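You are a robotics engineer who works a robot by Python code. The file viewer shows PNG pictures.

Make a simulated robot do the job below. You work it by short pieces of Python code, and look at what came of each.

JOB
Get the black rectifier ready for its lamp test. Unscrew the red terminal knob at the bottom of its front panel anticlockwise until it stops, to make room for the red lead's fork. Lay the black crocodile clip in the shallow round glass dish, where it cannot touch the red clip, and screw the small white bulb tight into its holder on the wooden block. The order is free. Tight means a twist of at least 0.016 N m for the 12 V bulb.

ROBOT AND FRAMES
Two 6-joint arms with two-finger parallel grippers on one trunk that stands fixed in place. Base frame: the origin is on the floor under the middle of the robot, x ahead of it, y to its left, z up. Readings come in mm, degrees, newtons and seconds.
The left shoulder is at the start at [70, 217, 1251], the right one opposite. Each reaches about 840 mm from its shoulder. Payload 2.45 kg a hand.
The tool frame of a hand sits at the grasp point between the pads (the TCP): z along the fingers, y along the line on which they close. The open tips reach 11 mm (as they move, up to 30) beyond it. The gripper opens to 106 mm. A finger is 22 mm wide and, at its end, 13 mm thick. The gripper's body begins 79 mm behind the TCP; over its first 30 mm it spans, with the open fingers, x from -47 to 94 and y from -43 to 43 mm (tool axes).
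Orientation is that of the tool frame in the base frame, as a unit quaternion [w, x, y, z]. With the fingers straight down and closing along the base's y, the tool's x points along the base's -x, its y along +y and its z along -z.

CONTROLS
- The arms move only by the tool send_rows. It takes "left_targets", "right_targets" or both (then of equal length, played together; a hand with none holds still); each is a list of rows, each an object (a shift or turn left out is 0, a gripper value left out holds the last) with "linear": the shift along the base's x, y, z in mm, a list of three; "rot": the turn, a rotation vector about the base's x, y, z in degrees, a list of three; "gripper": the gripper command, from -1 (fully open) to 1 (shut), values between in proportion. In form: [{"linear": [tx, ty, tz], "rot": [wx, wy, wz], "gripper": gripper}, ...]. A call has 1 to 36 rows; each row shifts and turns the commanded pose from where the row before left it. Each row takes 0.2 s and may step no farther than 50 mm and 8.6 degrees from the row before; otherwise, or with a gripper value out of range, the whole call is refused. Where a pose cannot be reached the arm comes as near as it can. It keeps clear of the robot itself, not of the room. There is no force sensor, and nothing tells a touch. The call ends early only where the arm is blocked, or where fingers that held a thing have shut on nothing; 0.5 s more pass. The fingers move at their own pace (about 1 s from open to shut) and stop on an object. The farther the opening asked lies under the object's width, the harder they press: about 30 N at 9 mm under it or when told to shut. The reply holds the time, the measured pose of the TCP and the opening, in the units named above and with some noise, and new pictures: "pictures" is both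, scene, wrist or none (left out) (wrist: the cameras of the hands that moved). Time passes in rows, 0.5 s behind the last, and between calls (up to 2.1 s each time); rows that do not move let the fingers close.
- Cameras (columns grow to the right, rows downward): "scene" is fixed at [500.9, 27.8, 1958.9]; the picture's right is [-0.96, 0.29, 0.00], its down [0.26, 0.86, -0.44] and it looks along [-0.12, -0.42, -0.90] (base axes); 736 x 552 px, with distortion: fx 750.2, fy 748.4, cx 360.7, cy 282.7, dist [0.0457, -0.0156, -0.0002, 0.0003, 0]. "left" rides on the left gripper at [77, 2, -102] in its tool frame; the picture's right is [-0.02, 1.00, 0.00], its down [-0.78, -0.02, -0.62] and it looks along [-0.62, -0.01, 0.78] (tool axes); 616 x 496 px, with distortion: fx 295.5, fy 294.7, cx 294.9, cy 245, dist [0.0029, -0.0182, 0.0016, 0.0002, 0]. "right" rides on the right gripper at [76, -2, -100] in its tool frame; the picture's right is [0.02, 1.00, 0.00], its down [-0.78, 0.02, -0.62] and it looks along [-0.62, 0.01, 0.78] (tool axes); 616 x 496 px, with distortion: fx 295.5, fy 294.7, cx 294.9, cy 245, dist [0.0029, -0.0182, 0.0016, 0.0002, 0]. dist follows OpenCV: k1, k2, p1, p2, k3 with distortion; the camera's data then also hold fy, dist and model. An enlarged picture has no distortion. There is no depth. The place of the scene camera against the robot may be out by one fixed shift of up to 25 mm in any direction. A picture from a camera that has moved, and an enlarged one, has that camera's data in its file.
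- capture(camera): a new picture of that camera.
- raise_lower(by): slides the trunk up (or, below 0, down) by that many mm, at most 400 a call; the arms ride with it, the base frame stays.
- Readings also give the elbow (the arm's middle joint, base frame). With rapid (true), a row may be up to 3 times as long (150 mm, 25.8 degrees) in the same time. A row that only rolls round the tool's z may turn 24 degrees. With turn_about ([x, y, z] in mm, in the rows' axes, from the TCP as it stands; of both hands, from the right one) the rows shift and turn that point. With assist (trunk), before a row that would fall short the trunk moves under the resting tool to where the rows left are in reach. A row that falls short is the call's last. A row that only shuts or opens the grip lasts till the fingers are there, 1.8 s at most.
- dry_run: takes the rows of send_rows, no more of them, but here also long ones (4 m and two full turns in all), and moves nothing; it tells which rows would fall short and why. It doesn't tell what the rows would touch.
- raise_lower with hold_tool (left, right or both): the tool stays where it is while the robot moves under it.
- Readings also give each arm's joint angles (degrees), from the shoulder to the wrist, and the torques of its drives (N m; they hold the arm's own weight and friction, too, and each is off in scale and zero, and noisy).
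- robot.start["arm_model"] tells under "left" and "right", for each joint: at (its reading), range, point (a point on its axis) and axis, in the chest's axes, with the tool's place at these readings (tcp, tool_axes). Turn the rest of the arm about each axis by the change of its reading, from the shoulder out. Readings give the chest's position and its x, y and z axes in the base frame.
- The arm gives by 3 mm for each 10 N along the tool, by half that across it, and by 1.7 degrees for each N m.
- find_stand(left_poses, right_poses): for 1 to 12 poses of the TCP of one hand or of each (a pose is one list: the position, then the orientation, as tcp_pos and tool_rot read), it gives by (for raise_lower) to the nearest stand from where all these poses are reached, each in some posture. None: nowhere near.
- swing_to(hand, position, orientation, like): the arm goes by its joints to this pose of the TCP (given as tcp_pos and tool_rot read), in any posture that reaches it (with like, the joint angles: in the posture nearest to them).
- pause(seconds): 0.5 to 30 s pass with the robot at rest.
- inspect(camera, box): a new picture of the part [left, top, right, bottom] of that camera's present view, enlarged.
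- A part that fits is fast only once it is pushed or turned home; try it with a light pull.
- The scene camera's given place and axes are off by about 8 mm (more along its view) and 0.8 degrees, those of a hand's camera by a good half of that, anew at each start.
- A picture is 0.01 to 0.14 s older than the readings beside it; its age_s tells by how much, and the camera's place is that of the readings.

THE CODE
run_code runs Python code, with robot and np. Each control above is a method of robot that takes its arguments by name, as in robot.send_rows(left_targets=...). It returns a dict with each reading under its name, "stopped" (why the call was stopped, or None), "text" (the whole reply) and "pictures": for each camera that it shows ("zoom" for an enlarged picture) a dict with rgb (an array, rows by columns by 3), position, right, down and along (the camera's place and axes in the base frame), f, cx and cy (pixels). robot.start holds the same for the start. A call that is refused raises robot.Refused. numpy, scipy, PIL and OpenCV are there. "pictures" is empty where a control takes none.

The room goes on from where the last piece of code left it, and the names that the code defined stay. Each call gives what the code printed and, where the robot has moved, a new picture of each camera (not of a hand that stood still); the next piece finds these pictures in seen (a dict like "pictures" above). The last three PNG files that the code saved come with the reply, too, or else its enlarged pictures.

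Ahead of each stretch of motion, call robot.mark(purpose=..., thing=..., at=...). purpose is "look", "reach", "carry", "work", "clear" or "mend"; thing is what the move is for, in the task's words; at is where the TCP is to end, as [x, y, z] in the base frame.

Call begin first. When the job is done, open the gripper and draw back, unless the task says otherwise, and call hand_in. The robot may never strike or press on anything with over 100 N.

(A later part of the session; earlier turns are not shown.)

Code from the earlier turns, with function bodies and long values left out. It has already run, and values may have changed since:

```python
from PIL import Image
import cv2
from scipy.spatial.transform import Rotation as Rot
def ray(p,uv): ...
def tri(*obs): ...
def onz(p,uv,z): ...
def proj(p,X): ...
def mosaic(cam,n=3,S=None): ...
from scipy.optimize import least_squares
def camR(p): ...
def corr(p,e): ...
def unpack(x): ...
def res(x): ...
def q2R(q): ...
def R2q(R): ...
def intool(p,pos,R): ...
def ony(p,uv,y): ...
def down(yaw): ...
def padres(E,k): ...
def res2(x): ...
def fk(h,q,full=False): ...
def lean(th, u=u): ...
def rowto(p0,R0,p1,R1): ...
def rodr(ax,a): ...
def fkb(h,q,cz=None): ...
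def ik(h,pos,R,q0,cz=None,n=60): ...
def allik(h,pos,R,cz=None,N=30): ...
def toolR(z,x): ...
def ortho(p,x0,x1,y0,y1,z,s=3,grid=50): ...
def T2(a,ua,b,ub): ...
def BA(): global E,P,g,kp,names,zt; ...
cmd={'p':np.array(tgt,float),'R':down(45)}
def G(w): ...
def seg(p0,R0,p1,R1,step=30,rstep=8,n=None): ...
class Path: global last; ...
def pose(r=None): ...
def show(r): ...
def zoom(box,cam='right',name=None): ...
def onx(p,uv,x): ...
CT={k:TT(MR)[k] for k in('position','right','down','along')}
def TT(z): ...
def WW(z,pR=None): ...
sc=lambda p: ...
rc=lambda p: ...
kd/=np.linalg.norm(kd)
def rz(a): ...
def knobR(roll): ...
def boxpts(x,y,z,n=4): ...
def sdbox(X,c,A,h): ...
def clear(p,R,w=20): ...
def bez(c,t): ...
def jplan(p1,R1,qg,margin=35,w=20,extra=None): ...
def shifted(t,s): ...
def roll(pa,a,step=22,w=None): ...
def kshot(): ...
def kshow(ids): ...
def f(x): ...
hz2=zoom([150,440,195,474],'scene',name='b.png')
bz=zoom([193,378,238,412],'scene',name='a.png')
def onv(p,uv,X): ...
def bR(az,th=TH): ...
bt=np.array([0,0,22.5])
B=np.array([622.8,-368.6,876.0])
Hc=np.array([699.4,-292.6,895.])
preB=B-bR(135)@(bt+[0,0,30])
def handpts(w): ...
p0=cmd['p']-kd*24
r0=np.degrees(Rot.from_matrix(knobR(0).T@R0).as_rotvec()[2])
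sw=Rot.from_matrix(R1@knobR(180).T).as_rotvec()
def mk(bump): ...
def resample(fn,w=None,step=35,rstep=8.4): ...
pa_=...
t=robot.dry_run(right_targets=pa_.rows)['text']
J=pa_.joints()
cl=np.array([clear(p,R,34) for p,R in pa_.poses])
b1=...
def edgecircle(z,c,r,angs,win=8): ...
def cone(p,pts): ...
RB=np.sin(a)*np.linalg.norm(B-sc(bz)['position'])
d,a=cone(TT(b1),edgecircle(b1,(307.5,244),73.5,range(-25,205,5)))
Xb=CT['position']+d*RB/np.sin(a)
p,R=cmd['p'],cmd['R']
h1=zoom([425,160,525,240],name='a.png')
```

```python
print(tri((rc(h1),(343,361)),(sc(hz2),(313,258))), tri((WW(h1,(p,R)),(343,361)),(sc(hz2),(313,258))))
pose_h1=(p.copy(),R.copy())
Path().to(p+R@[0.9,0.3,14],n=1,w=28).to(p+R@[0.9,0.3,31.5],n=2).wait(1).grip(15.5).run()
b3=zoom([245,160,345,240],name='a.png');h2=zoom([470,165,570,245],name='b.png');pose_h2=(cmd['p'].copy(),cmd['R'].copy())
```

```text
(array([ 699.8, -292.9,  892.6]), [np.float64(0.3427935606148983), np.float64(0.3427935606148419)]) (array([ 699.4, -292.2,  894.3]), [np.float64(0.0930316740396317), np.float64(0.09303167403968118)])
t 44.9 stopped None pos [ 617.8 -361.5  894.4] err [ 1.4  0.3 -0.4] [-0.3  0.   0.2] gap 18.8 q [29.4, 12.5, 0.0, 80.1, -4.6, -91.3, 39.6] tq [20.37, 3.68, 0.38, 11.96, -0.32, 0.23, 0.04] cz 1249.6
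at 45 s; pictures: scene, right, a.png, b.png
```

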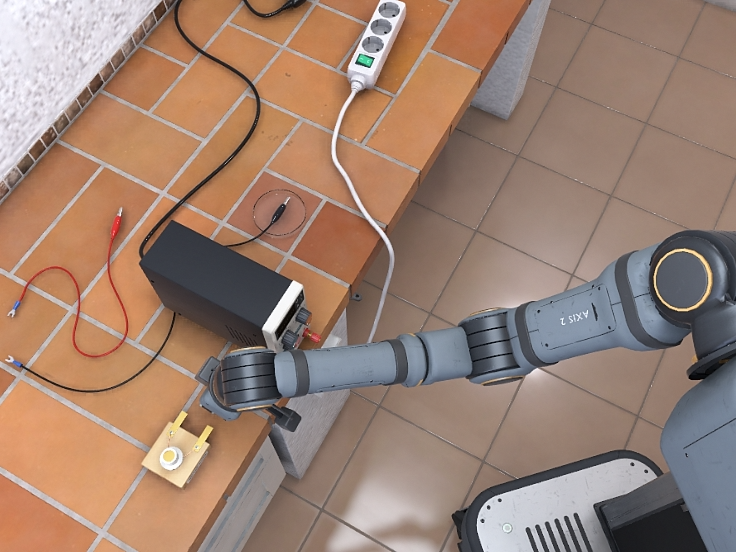

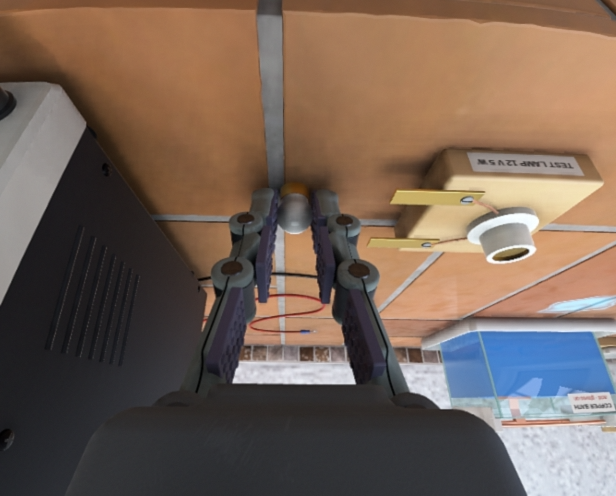

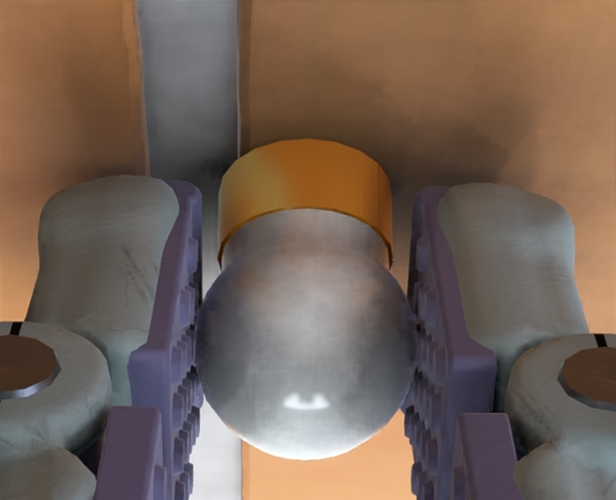

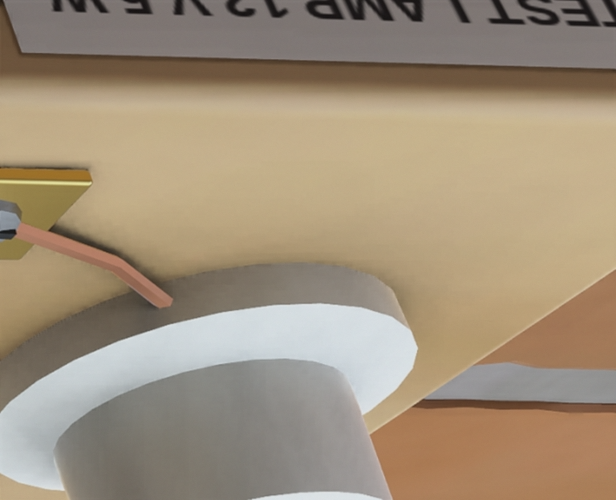

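```python
d,a=cone(TT(b3),edgecircle(b3,(306,350),109,list(range(20,160,4))+list(range(-40,-20,4))+list(range(200,222,4))));Xb=CT['position']+d*RB/np.sin(a);print(Xb,onz(TT(b3),(306,350),22.5))
upT=cmd['R'].T@[0,0,1]
def ring(c,n,r,N=180):
    n=np.array(n,float);n/=np.linalg.norm(n);a=np.cross(n,[0,1,0.]);a/=np.linalg.norm(a);b=np.cross(n,a)
    t=np.linspace(0,2*np.pi,N);return c+r*(np.outer(np.cos(t),a)+np.outer(np.sin(t),b))
def onplane(p,uv,c,n):
    o,d=ray(p,uv);return o+d*((c-o)@n)/(d@n)
def rres(p,uvs,c,n,r): return [np.linalg.norm(onplane(p,uv,c,n)-c)-r for uv in uvs]
s_=least_squares(lambda x:rres(TT(b3),[(306,138.5),(270,143),(345,145),(238,161),(375,163)],Xb-upT*x[0],upT,x[2])+rres(TT(b3),[(306,207.5),(217.5,258),(393,262),(252,217),(360,219)],Xb-upT*x[1],upT,x[2]),[17,9,7.5]);print(s_.x,s_.fun)
LB,LC,RC=s_.x
def overlay(z,p,rings,name,s=2):
    im=cv2.resize(z['rgb'],None,fx=s,fy=s,interpolation=cv2.INTER_CUBIC)
    for rg,col in rings:
        for X in rg[::3]: cv2.circle(im,tuple(int(round(v)) for v in (proj(p,X)+.5)*s-.5),1,col,-1)
    Image.fromarray(im).save(name)
overlay(b3,TT(b3),[(ring(Xb-upT*LB,upT,RC),(0,255,0)),(ring(Xb-upT*LC,upT,RC),(0,255,0)),(ring(Xb,d,RB),(255,0,0))],'a.png')
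Bc=cmd['p']+cmd['R']@Xb;print(Bc)
Hc=np.array([699.5,-292.4,894.]);AZ0=234
Bh=Hc+[0,0,LB+8]
def fn(t):
    R=bR(135+(AZ0-135)*t**1.7)
    return bez([Bc,Bc+[0,0,75],Bh+[-10,0,30],Bh+[0,3,15],Bh],t)-R@Xb,R
pa_=resample(fn,step=18,rstep=8)
for (p,R),q in zip(pa_.poses,pa_.joints()): print(p+R@Xb,q,np.array(clear(p,R)))
pa_.dry()
```

```text
[-0.1  0.1 22. ] [-0.6  0.2 22.5]
[16.   8.8  7.5] [ 0.1  0.1 -0.  -0.1 -0.2 -0.1  0.1 -0.   0.1 -0. ]
[ 622.8 -368.1  874.7]
[ 624.3 -366.4  892.1] [ 31.1  12.5   0.   80.8  -4.3 -93.6  38.4   0. ] [ 23.3  35.  336.8]
[ 629.2 -360.9  908.1] [ 32.5  12.2   0.   81.6  -3.8 -95.1  35.7   0. ] [ 39.3  38.7 347.2]
[ 637.5 -351.8  921.2] [ 34.1  11.7   0.   81.6  -3.  -95.8  31.7   0. ] [ 52.4  45.2 360.1]
[ 648.1 -340.2  930.5] [ 35.7  11.    0.   80.8  -1.6 -95.4  26.3   0. ] [ 61.8  54.4 369. ]
[ 659.8 -327.7  936.1] [ 37.2  10.6   0.   79.4   0.7 -94.3  19.4   0. ] [ 67.3  63.7 371.2]
[ 669.9 -317.2  938.1] [ 38.5  10.6   0.   77.7   3.7 -92.9  12.3   0. ] [ 69.3  68.  370.2]
[ 678.  -309.1  938. ] [ 39.6  11.    0.   75.7   7.2 -91.6   4.9   0. ] [ 69.3  57.7 367.3]
[ 684.5 -302.9  936.7] [ 40.7  11.7   0.   73.4  10.9 -90.4  -2.8   0. ] [ 68.   47.  363.7]
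[ 689.5 -298.3  934.7] [ 42.   12.5   0.   70.7  14.8 -89.5 -10.7   0. ] [ 65.9  38.6 360.3]
[ 693.2 -295.2  932.2] [ 43.4  13.3   0.   67.6  18.5 -88.8 -19.    0. ] [ 63.4  32.8 358.1]
[ 695.9 -293.2  929.5] [ 45.1  14.1   0.   63.8  22.  -88.4 -27.5   0. ] [ 60.7  28.  357.6]
[ 697.7 -292.2  926.6] [ 47.3  14.8   0.   59.4  25.1 -88.2 -36.4   0. ] [ 57.8  24.9 359.3]
[ 698.8 -291.8  923.7] [ 49.9  15.3   0.   54.2  27.7 -88.2 -45.6   0. ] [ 54.9  23.8 358.1]
[ 699.3 -291.9  920.8] [ 53.2  15.7   0.   47.8  29.5 -88.2 -55.1   0. ] [ 52.1  24.7 358.8]
[ 699.5 -292.4  918. ] [ 57.5  15.8   0.   39.5  30.4 -87.9 -65.1   0. ] [ 49.2  23.9 362.5]
every row is in reach
at 45 s; pictures: scene, a.png
```

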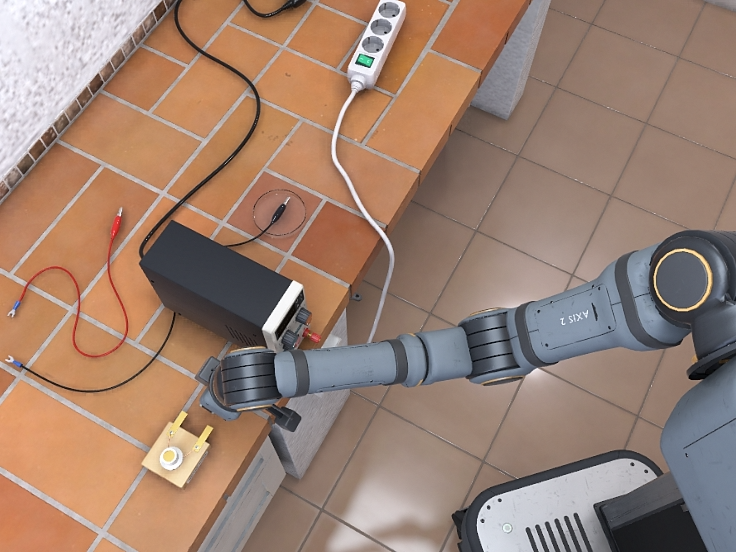

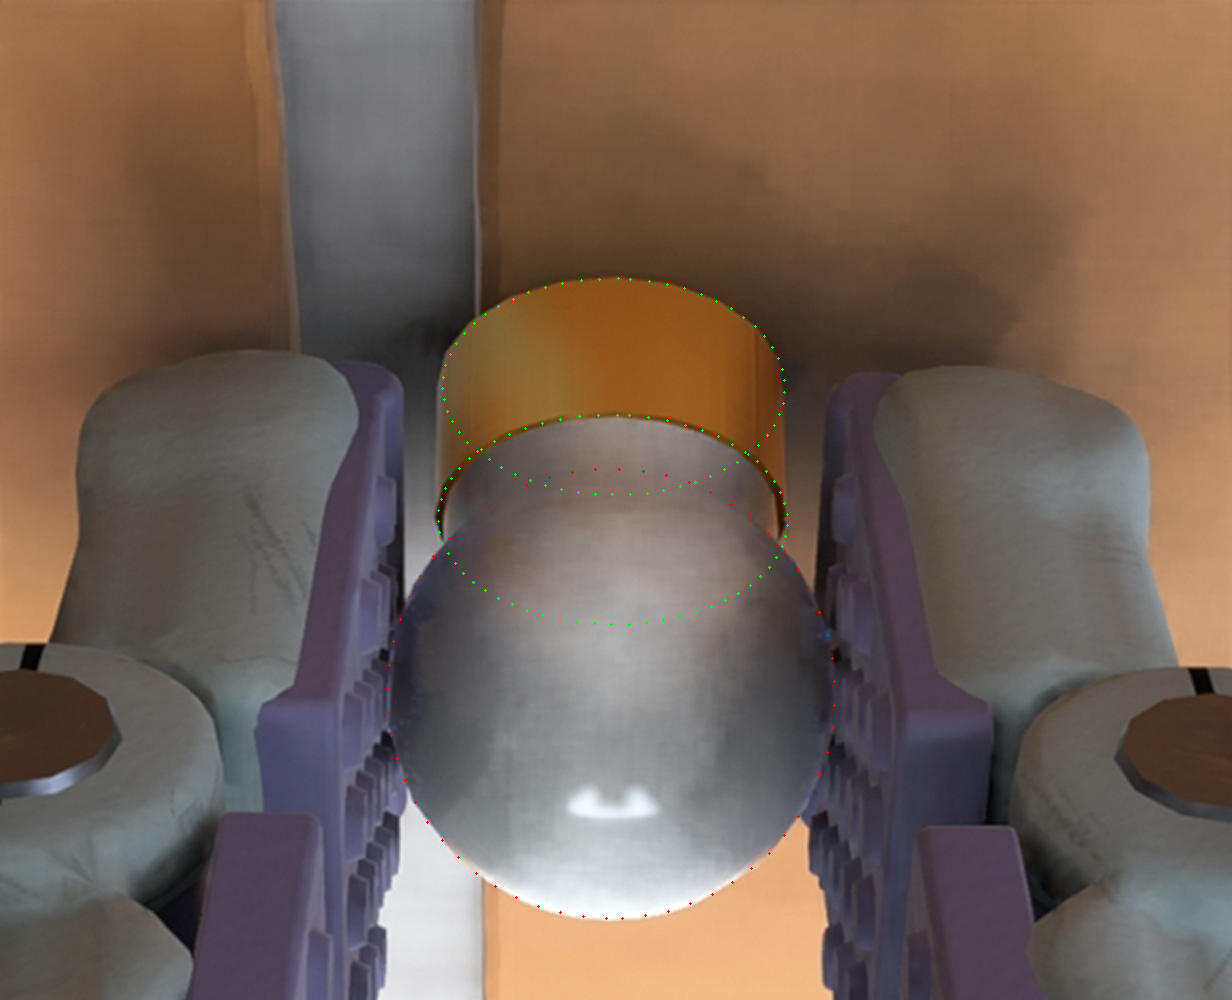

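```python
robot.mark(purpose='carry',thing='small white bulb',at=[float(v) for v in Hc+[0,0,LB]-bR(AZ0)@Xb])
pa_.run()
b4=zoom([240,135,350,224],name='a.png');b4b=zoom([245,160,345,240],name='c.png');b5=zoom([135,420,205,475],'scene',name='b.png')
print('cam implied',rc(b4)['position']-cmd['R']@CT['position']-cmd['p'])
```

```text
t 49.4 stopped None pos [ 694.8 -300.3  938.2] err [ 0.5 -0.6  0.1] [-0.2  0.3 -0.2] gap 18.8 q [56.7, 16.0, 0.0, 41.2, 30.5, -88.7, -64.5] tq [24.44, 2.88, 0.25, 12.14, 0.36, 0.1, 0.08] cz 1249.6
cam implied [ 0.9 -0.1 -0.5]
at 49 s; pictures: scene, right, a.png, c.png, b.png
```

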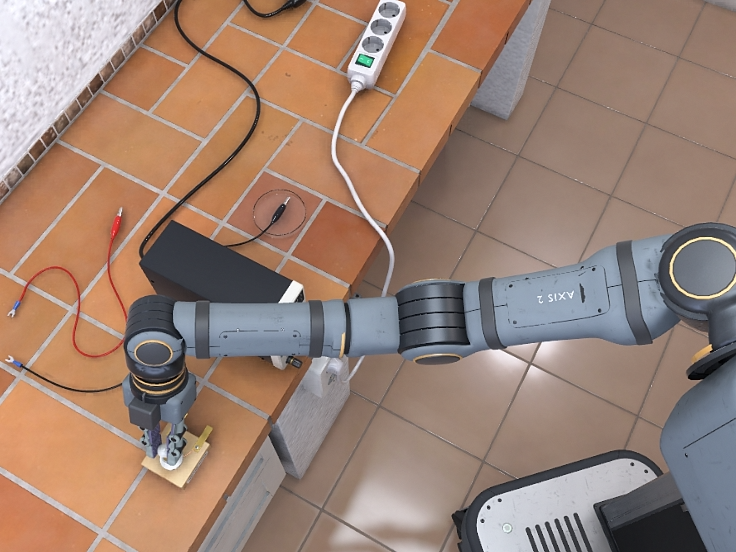

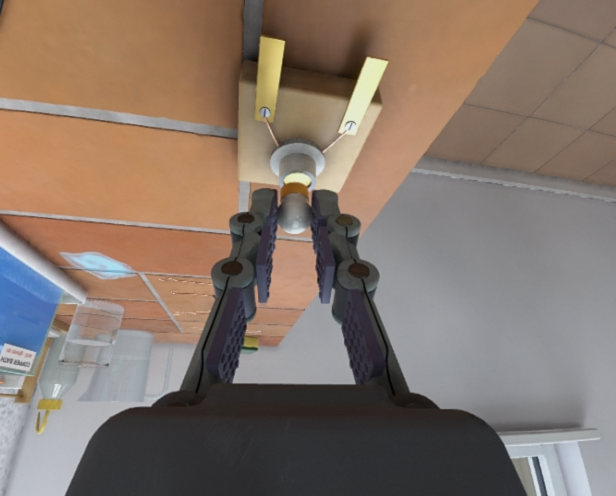

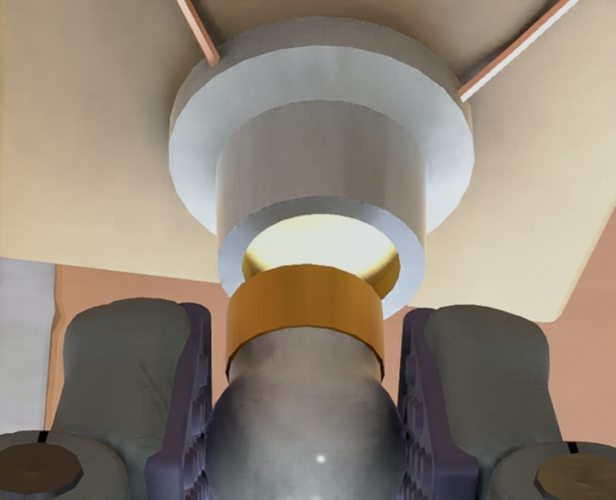

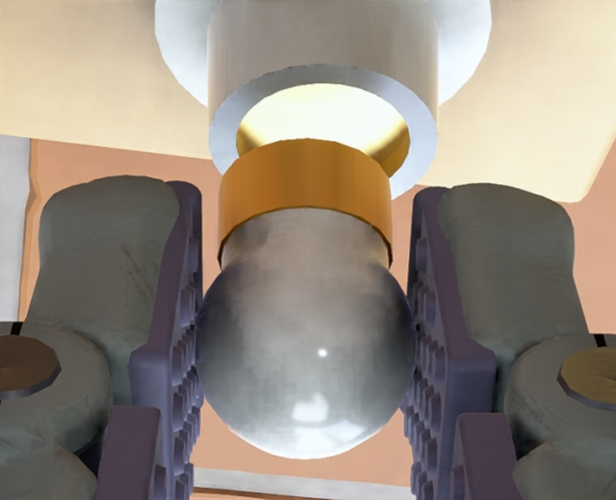

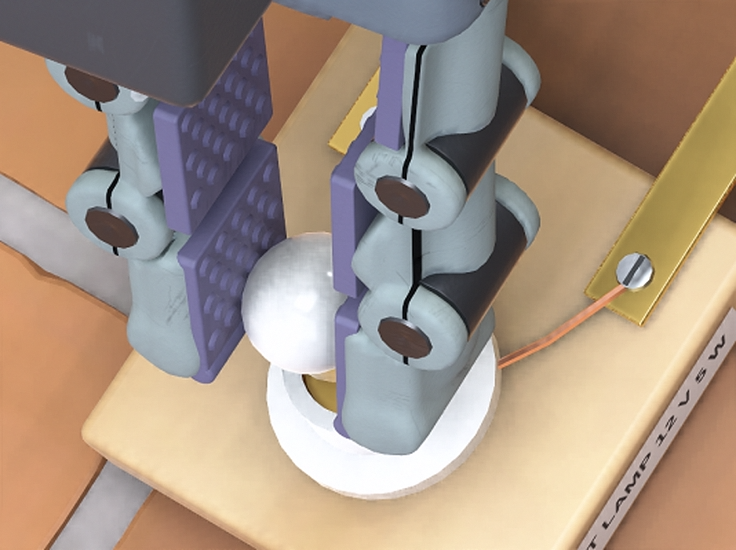

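```python
R=cmd['R'];upT=R.T@[0,0,1]
ds_,a=cone(sc(b5),edgecircle(b5,(313,303),71,range(110,280,5),5));Bw=sc(b5)['position']+ds_*np.linalg.norm(Bh-sc(b5)['position']);print(Bw,np.sin(a)*np.linalg.norm(Bh-sc(b5)['position']))
inner=[(242.5,262),(400.5,268),(322,213),(270,226),(372,227)];outer=[(219,263),(425,268),(322,196),(250,215),(395,218)]
def f(x):
    c=Xb+R.T@x[:3]
    return np.r_[rres(TT(b4),inner,c,upT,x[3]),rres(TT(b4),outer,c,upT,x[4]),(proj(sc(hz2),Bw+x[:3])-[313.3,258])/11]
s_=least_squares(f,[0,0,-24,7.9,10.4])
with np.printoptions(precision=2): print(s_.x,s_.fun)
dl=s_.x[:3];RI,RO=s_.x[3:]
c=Xb+R.T@dl
overlay(b4,TT(b4),[(ring(c,upT,RI),(0,255,0)),(ring(c,upT,RO),(0,255,0)),(ring(Xb-upT*LB,upT,RC),(255,0,0))],'a.png')
```

```text
[ 699.4 -294.5  918.6] 9.401132935093873
[ -0.02   2.5  -23.64   7.9   10.28] [ 0.03  0.01  0.09  0.02 -0.15 -0.02  0.07  0.04  0.04 -0.14 -0.16 -0.03]
at 49 s; pictures: a.png
```

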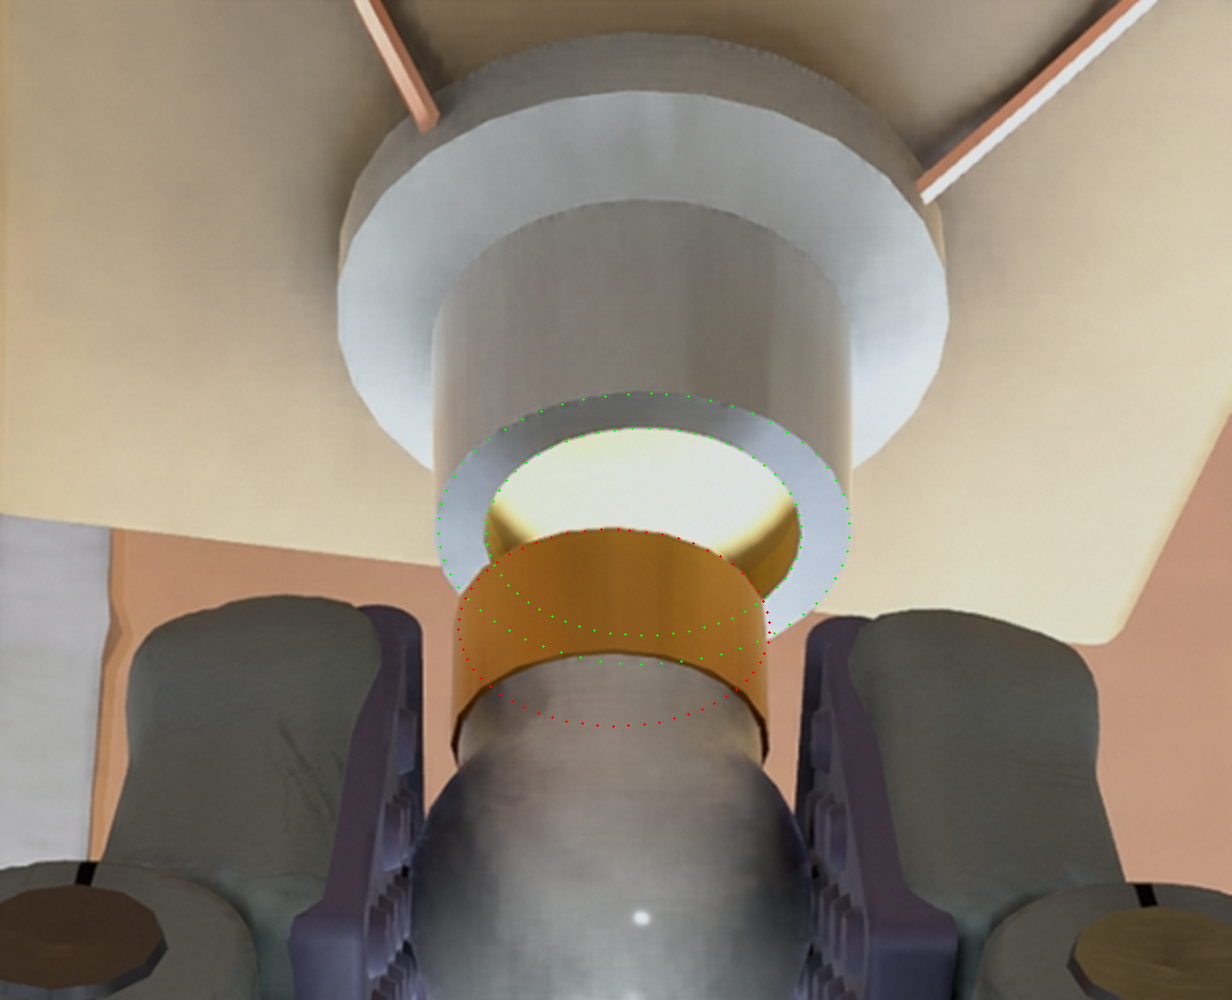

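```python
Path().to(cmd['p']+[0,2.5,-6.2],n=2).run()
def edgefit(z,p,cfun,x0,specs,win=6,prior=None):
    # specs: list of (ring function of x, index list)
    im=cv2.GaussianBlur(z['rgb'].astype(np.float32),(0,0),0.8);x=np.array(x0,float)
    for it,wn in enumerate((win,win*0.6,3)):
        U=[]
        for (dz,r,ids) in specs:
            c=cfun(x)+upT*dz;rg=ring(c,upT,r,361);pts=[]
            for i in ids:
                a,b,m=proj(p,rg[(i-1)%360]),proj(p,rg[(i+1)%360]),proj(p,rg[i%360]);n=np.array([b[1]-a[1],a[0]-b[0]]);n/=np.linalg.norm(n)
                ss=np.arange(-wn,wn,0.2);Q=(m+np.outer(ss,n)).astype(np.float32)
                pr=cv2.remap(im,Q[None,:,0].copy(),Q[None,:,1].copy(),cv2.INTER_CUBIC)[0];gr=np.linalg.norm(pr[4:]-pr[:-4],axis=1);pts.append(Q[np.argmax(gr)+2])
            U.append(pts)
        def f(x): return np.concatenate([rres(p,pts,cfun(x)+upT*dz,upT,r) for pts,(dz,r,ids) in zip(U,specs)]+([prior(x)] if prior else []))*10
        s=least_squares(f,x,loss='soft_l1');x=s.x
    return x,np.sqrt(np.mean(s.fun**2))/10
c=Xb+R.T@dl
s_=least_squares(lambda x:rres(TT(b4),[(169,150),(474,157),(322,45),(215,70),(430,76),(185,205),(455,208)],c+upT*x[0],upT,x[1]),[-13,16]);print(s_.x,s_.fun);FZ,FR=s_.x
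def bulbscene(b5,guess):
    c=proj(sc(b5),guess);r=RB/np.linalg.norm(guess-sc(b5)['position'])*b5['f']*1.09
    for wn in (9,4):
        pts=np.array(edgecircle(b5,c,r,range(100,275,5),wn));D=np.array([ray(sc(b5),uv)[1] for uv in pts]);o=sc(b5)['position']
        s=least_squares(lambda x:(np.linalg.norm(np.cross(D,np.r_[x,guess[2]]-o),axis=1)-RB)*20,guess[:2],loss='soft_l1');X=np.r_[s.x,guess[2]];c=proj(sc(b5),X)
    return X
b6=zoom([240,135,350,224]);b7=zoom([135,420,205,475],'scene',name='b.png')
Bw2=bulbscene(b7,Bw+[0,2.5,-6.2]);print(Bw2,bulbscene(b5,Bw))
spec=[(0,RO,range(-75,76,6)),(FZ,FR,range(-105,106,6))]
print(ring(np.zeros(3),upT,1)[0])
sg=0 if ring(np.zeros(3),upT,1)[0][0]>0 else 180
spec=[(a,b,[i+sg for i in c_]) for a,b,c_ in spec]
x,e=edgefit(b6,TT(b6),lambda x:Xb+R.T@x,[0,0,-17.4],spec,10,lambda x:(proj(sc(hz2),Bw2+x)-[313.3,258])/11*2)
with np.printoptions(precision=2): print(x,e)
c=Xb+R.T@x
overlay(b6,TT(b6),[(ring(c,upT,RI),(0,255,0)),(ring(c,upT,RO),(0,255,0)),(ring(c+upT*FZ,upT,FR),(0,255,0)),(ring(Xb-upT*LB,upT,RC),(255,0,0))],'a.png')
```

```text
t 50.3 stopped None pos [ 694.1 -296.9  933.5] err [-0.2  0.3  1.6] [-0.2  0.3 -0.2] gap 18.8 q [56.0, 15.7, 0.0, 41.5, 30.5, -88.3, -64.4] tq [24.47, 2.9, 0.31, 11.31, 0.33, 0.22, 0.06] cz 1249.6
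[-14.  16.] [-0.1 -0.2 -0.2  0.4 -0.1  0.1 -0. ]
[ 698.9 -292.   912.4] [ 699.5 -294.5  918.6]
[ 0.9  0.  -0.4]
[  0.96  -0.16 -18.96] 0.16244024806463517
at 50 s; pictures: scene, right, b.png, a.png
```

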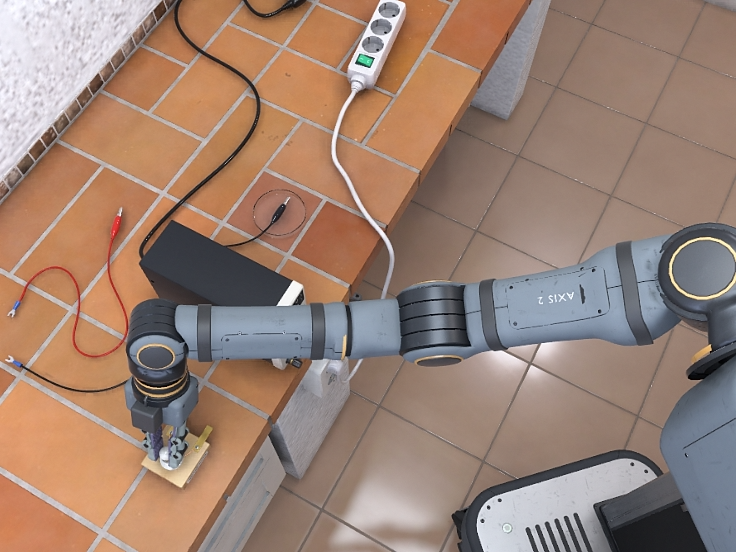

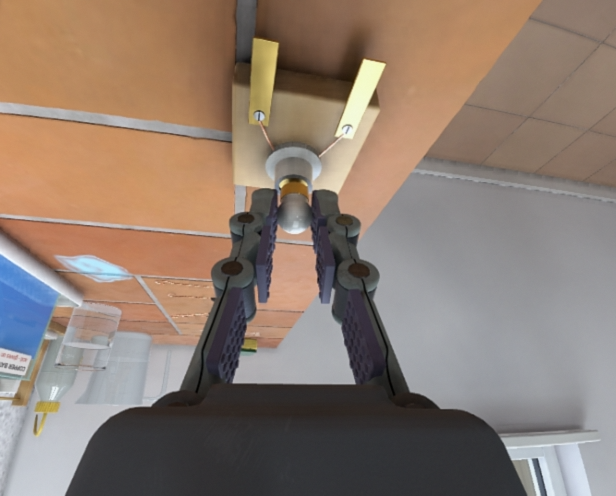

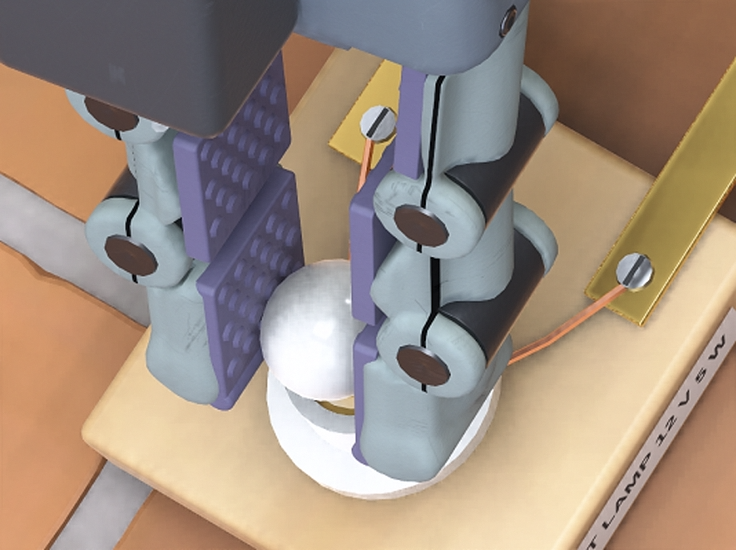

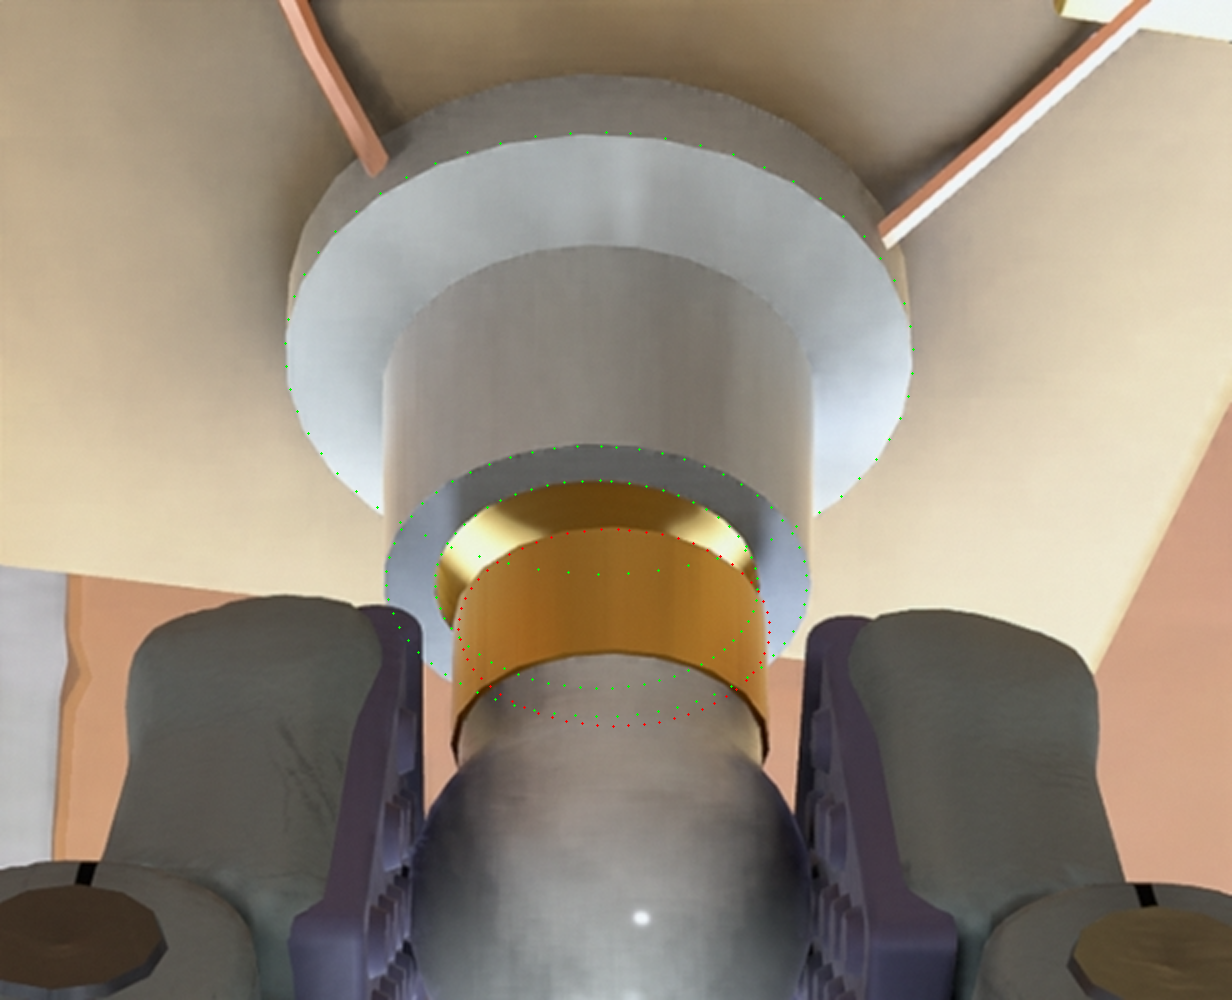

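```python
BS=[]
def bshot(guess,scene=True,win=10):
    R=cmd['R']
    a=zoom([240,150,350,239]);b=zoom([130,405,230,495],'scene',name='b.png')
    x,e=edgefit(a,TT(a),lambda x:Xb+R.T@x,guess,spec,win,lambda x:(x[:2]-np.array(guess[:2]))*0.05)
    c=Xb+R.T@x;BS.append((a,b,x,cmd['p'].copy(),R.copy()))
    with np.printoptions(precision=2): print('holder-bulb',x,round(e,2),'cam implied',rc(a)['position']-R@CT['position']-cmd['p'])
    overlay(a,TT(a),[(ring(c,upT,RO),(0,255,0)),(ring(c+upT*FZ,upT,FR),(0,255,0)),(ring(Xb-upT*LC,upT,RC),(255,0,0)),(ring(Xb,Xb-CT['position'],RB),(255,0,0))],'a.png')
    return x
Path().to(cmd['p']+[0.9,-0.15,-1.8],n=1).to(cmd['p']+[0.9,-0.15,-4.6],n=2).run()
x=bshot([0,0,-14.6])
print(bulbscene(BS[-1][1],np.array([699.4,-292,895-x[2]])))
```

```text
t 51.2 stopped None pos [ 695.1 -297.3  931.5] err [-0.1  0.1  4.2] [-0.   0.3 -0.2] gap 18.8 q [56.6, 15.7, 0.0, 39.7, 30.4, -87.3, -65.1] tq [21.55, 1.88, 0.25, 8.76, 0.12, 0.22, -0.02] cz 1251.3
holder-bulb [-5.58 -8.01 -5.48] 0.19 cam implied [-0.46  0.8   3.63]
[ 700.  -293.1  900.5]
at 51 s; pictures: scene, b.png, a.png
```

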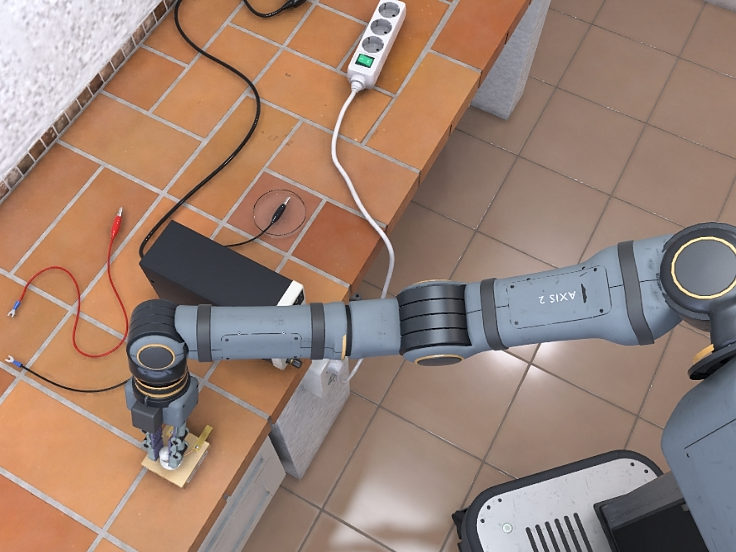

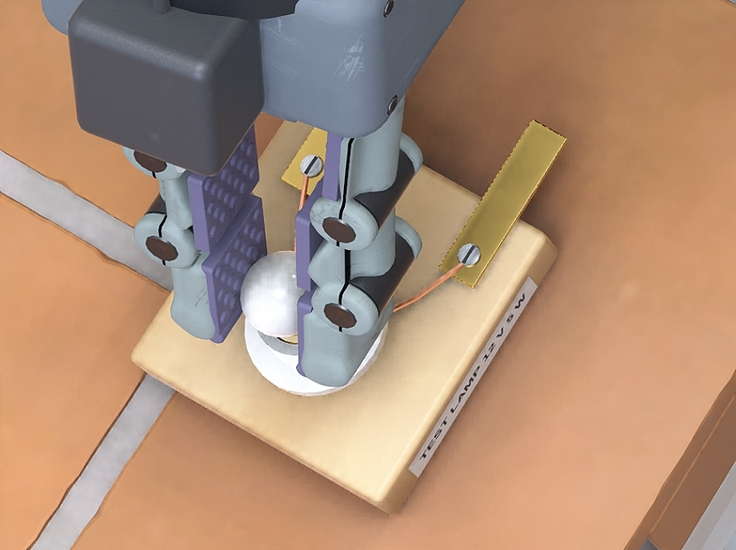

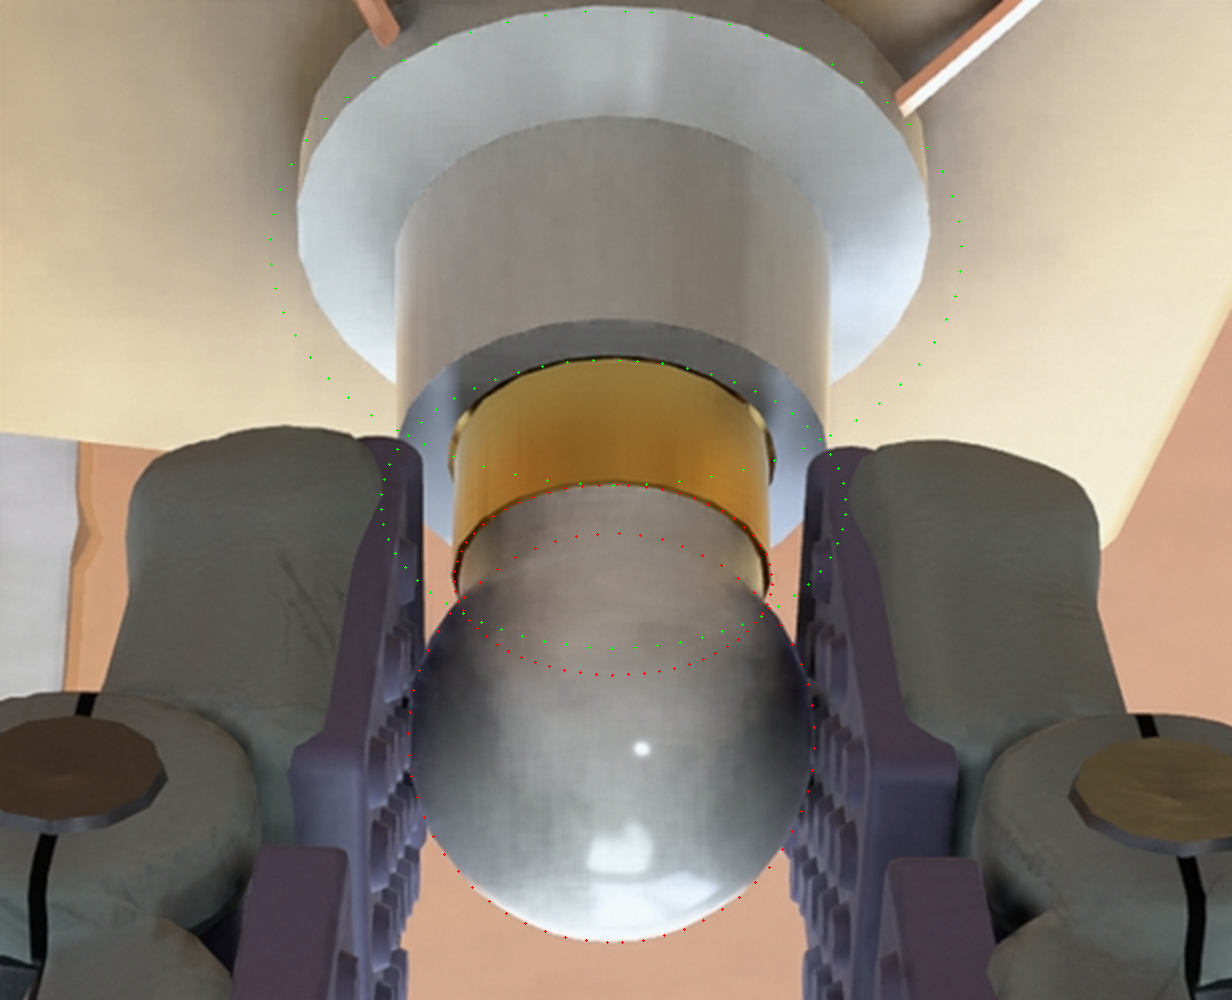

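```python
def bshot(guess,win=8):
    R=cmd['R']
    a=zoom([240,140,350,229]);b=zoom([130,405,230,495],'scene',name='b.png')
    best=None
    for dz in (0,-1,1):
        x,e=edgefit(a,TT(a),lambda x:Xb+R.T@x,np.array(guess)+[0,0,dz],spec,win,lambda x:(x[:2]-np.array(guess[:2]))*0.3)
        if best is None or e<best[1]: best=(x,e)
    x,e=best
    c=Xb+R.T@x;BS.append((a,b,x,cmd['p'].copy(),R.copy(),zoom([245,165,345,245])))
    with np.printoptions(precision=2): print('holder-bulb',x,round(e,2),'cam implied',rc(a)['position']-R@CT['position']-cmd['p'])
    overlay(a,TT(a),[(ring(c,upT,RO),(0,255,0)),(ring(c+upT*FZ,upT,FR),(0,255,0)),(ring(Xb-upT*LC,upT,RC),(255,0,0)),(ring(Xb,Xb-CT['position'],RB),(255,0,0))],'a.png')
    return x
x=bshot([0,0,-16.2])
AZ=AZ0
def arc(pa,a0,a1,d=(0,0,0),step=8.0,w=None):
    c=pa.p+pa.R@Xb;n=int(np.ceil(abs(a1-a0)/step))+1
    wt=np.ones(n);wt[0]=wt[-1]=0.5;ts=np.cumsum(wt)/wt.sum()
    for t in ts:
        R=bR(a0+(a1-a0)*t);pa.add(c+np.array(d)*t-R@Xb,R,w)
    return pa
robot.mark(purpose='work',thing='small white bulb',at=[float(v) for v in Hc+[0,0,LB-2]-bR(112)@Xb])
arc(Path(),234,174,(0,-0.6,-0.2)).run();AZ=174
x=bshot([0,0,-16])
```

```text
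holder-bulb [  0.68   0.75 -16.95] 0.1 cam implied [-0.46  0.8   3.63]
t 53.5 stopped None pos [ 690.8 -289.1  930.4] err [-0.6  0.7  3.3] [-0.2 -0.2  0.1] gap 18.8 q [41.3, 8.2, 0.0, 68.1, 5.3, -85.1, 2.4] tq [19.34, 0.94, 0.35, 10.09, 0.13, -0.14, 0.07] cz 1250.5
holder-bulb [  0.69  -0.08 -16.28] 0.09 cam implied [-0.04 -0.99  2.57]
at 53 s; pictures: scene, right, b.png, a.png
```

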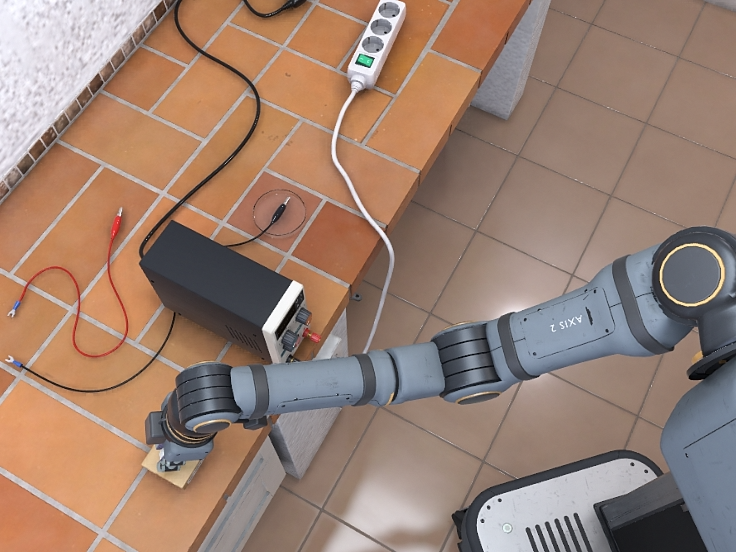

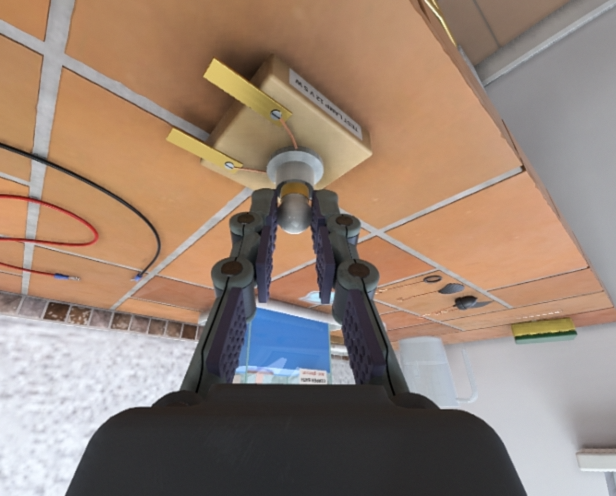

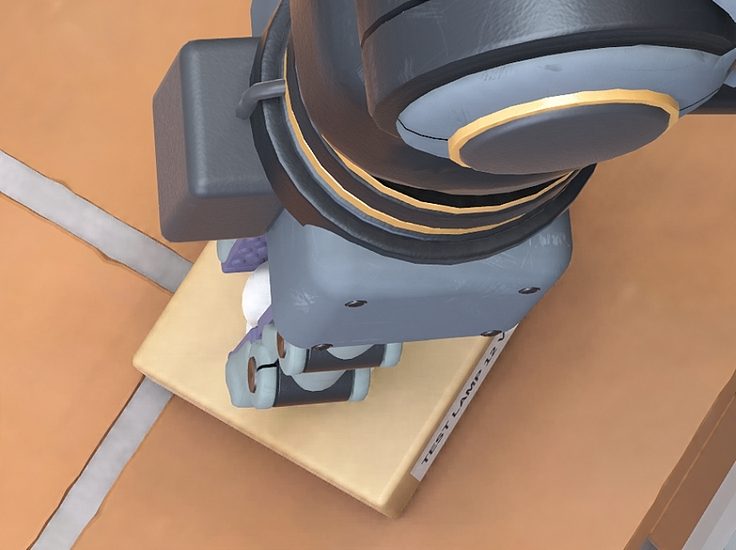

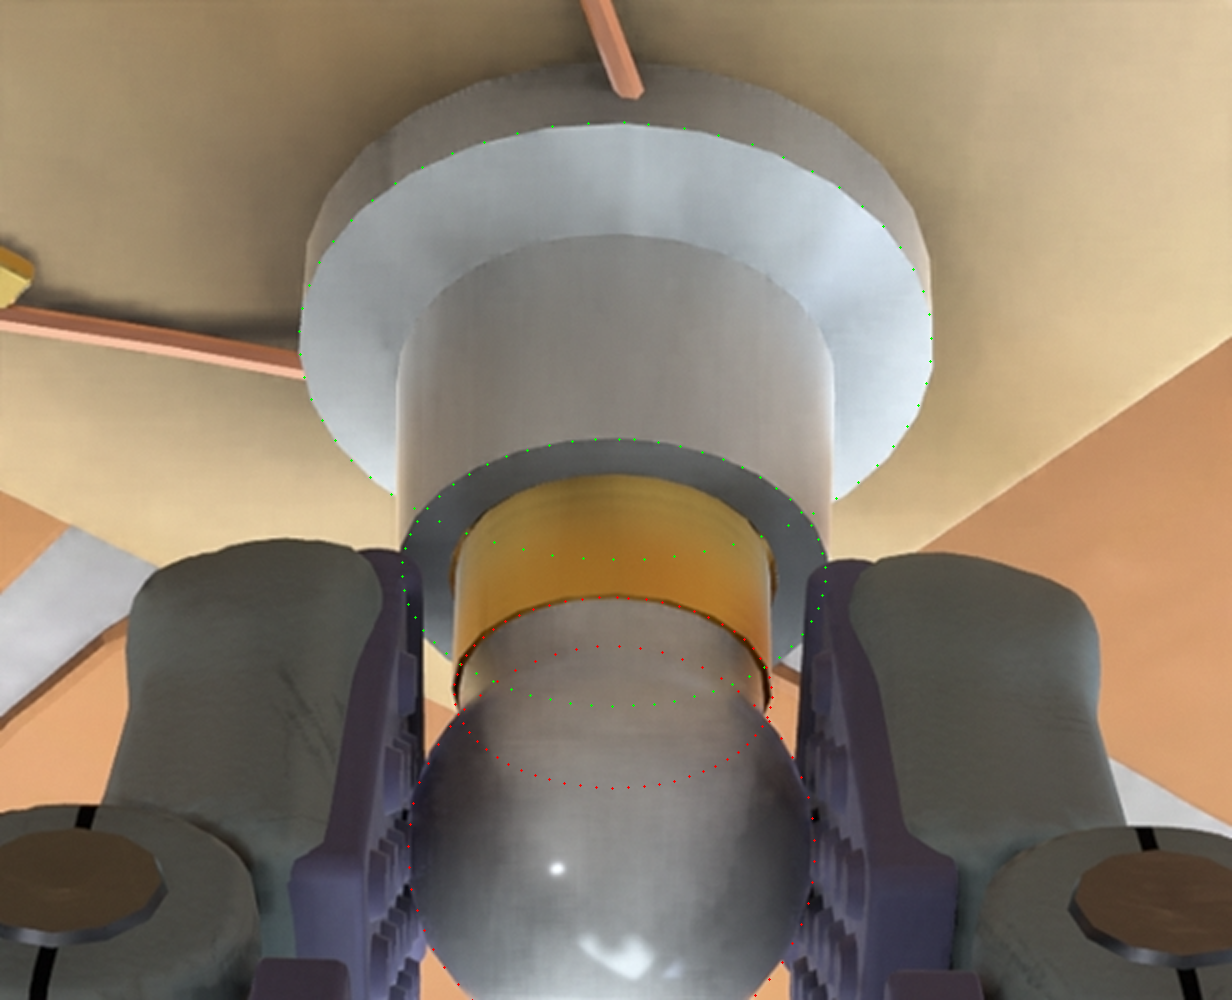

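```python
def capvis(i):
    a=BS[i][5]['rgb'].astype(float);pr=a[:,296:318].mean(1);g_=np.linalg.norm(np.gradient(pr,axis=0),axis=1)
    from scipy.signal import find_peaks
    pk,_=find_peaks(g_[:260],height=4,distance=4)
    return [round(float((np.arange(k-2,k+3)*g_[k-2:k+3]**2).sum()/(g_[k-2:k+3]**2).sum()),1) for k in pk if k>2]
arc(Path(),174,112,(0,-0.3,-0.2)).run();AZ=112
x=bshot([0,0,-15.7])
for i in range(1,len(BS)): print(capvis(i))
```

```text
t 55.8 stopped None pos [ 697.6 -281.1  929. ] err [0.6 1.5 2.1] [-0.2  0.1  0.2] gap 18.8 q [57.9, -1.6, 0.0, 39.3, -23.4, -88.2, 68.0] tq [24.4, -0.58, 0.38, 10.16, -0.04, 0.43, 0.1] cz 1250.3
holder-bulb [  0.2   -0.64 -15.93] 0.1 cam implied [-1.18  0.12  2.89]
[85.3, 107.4, 176.6]
[89.6, 109.1, 113.8, 177.6]
[92.4, 96.2, 99.7, 112.1, 115.2, 120.9, 177.7]
at 56 s; pictures: scene, right, b.png, a.png
```

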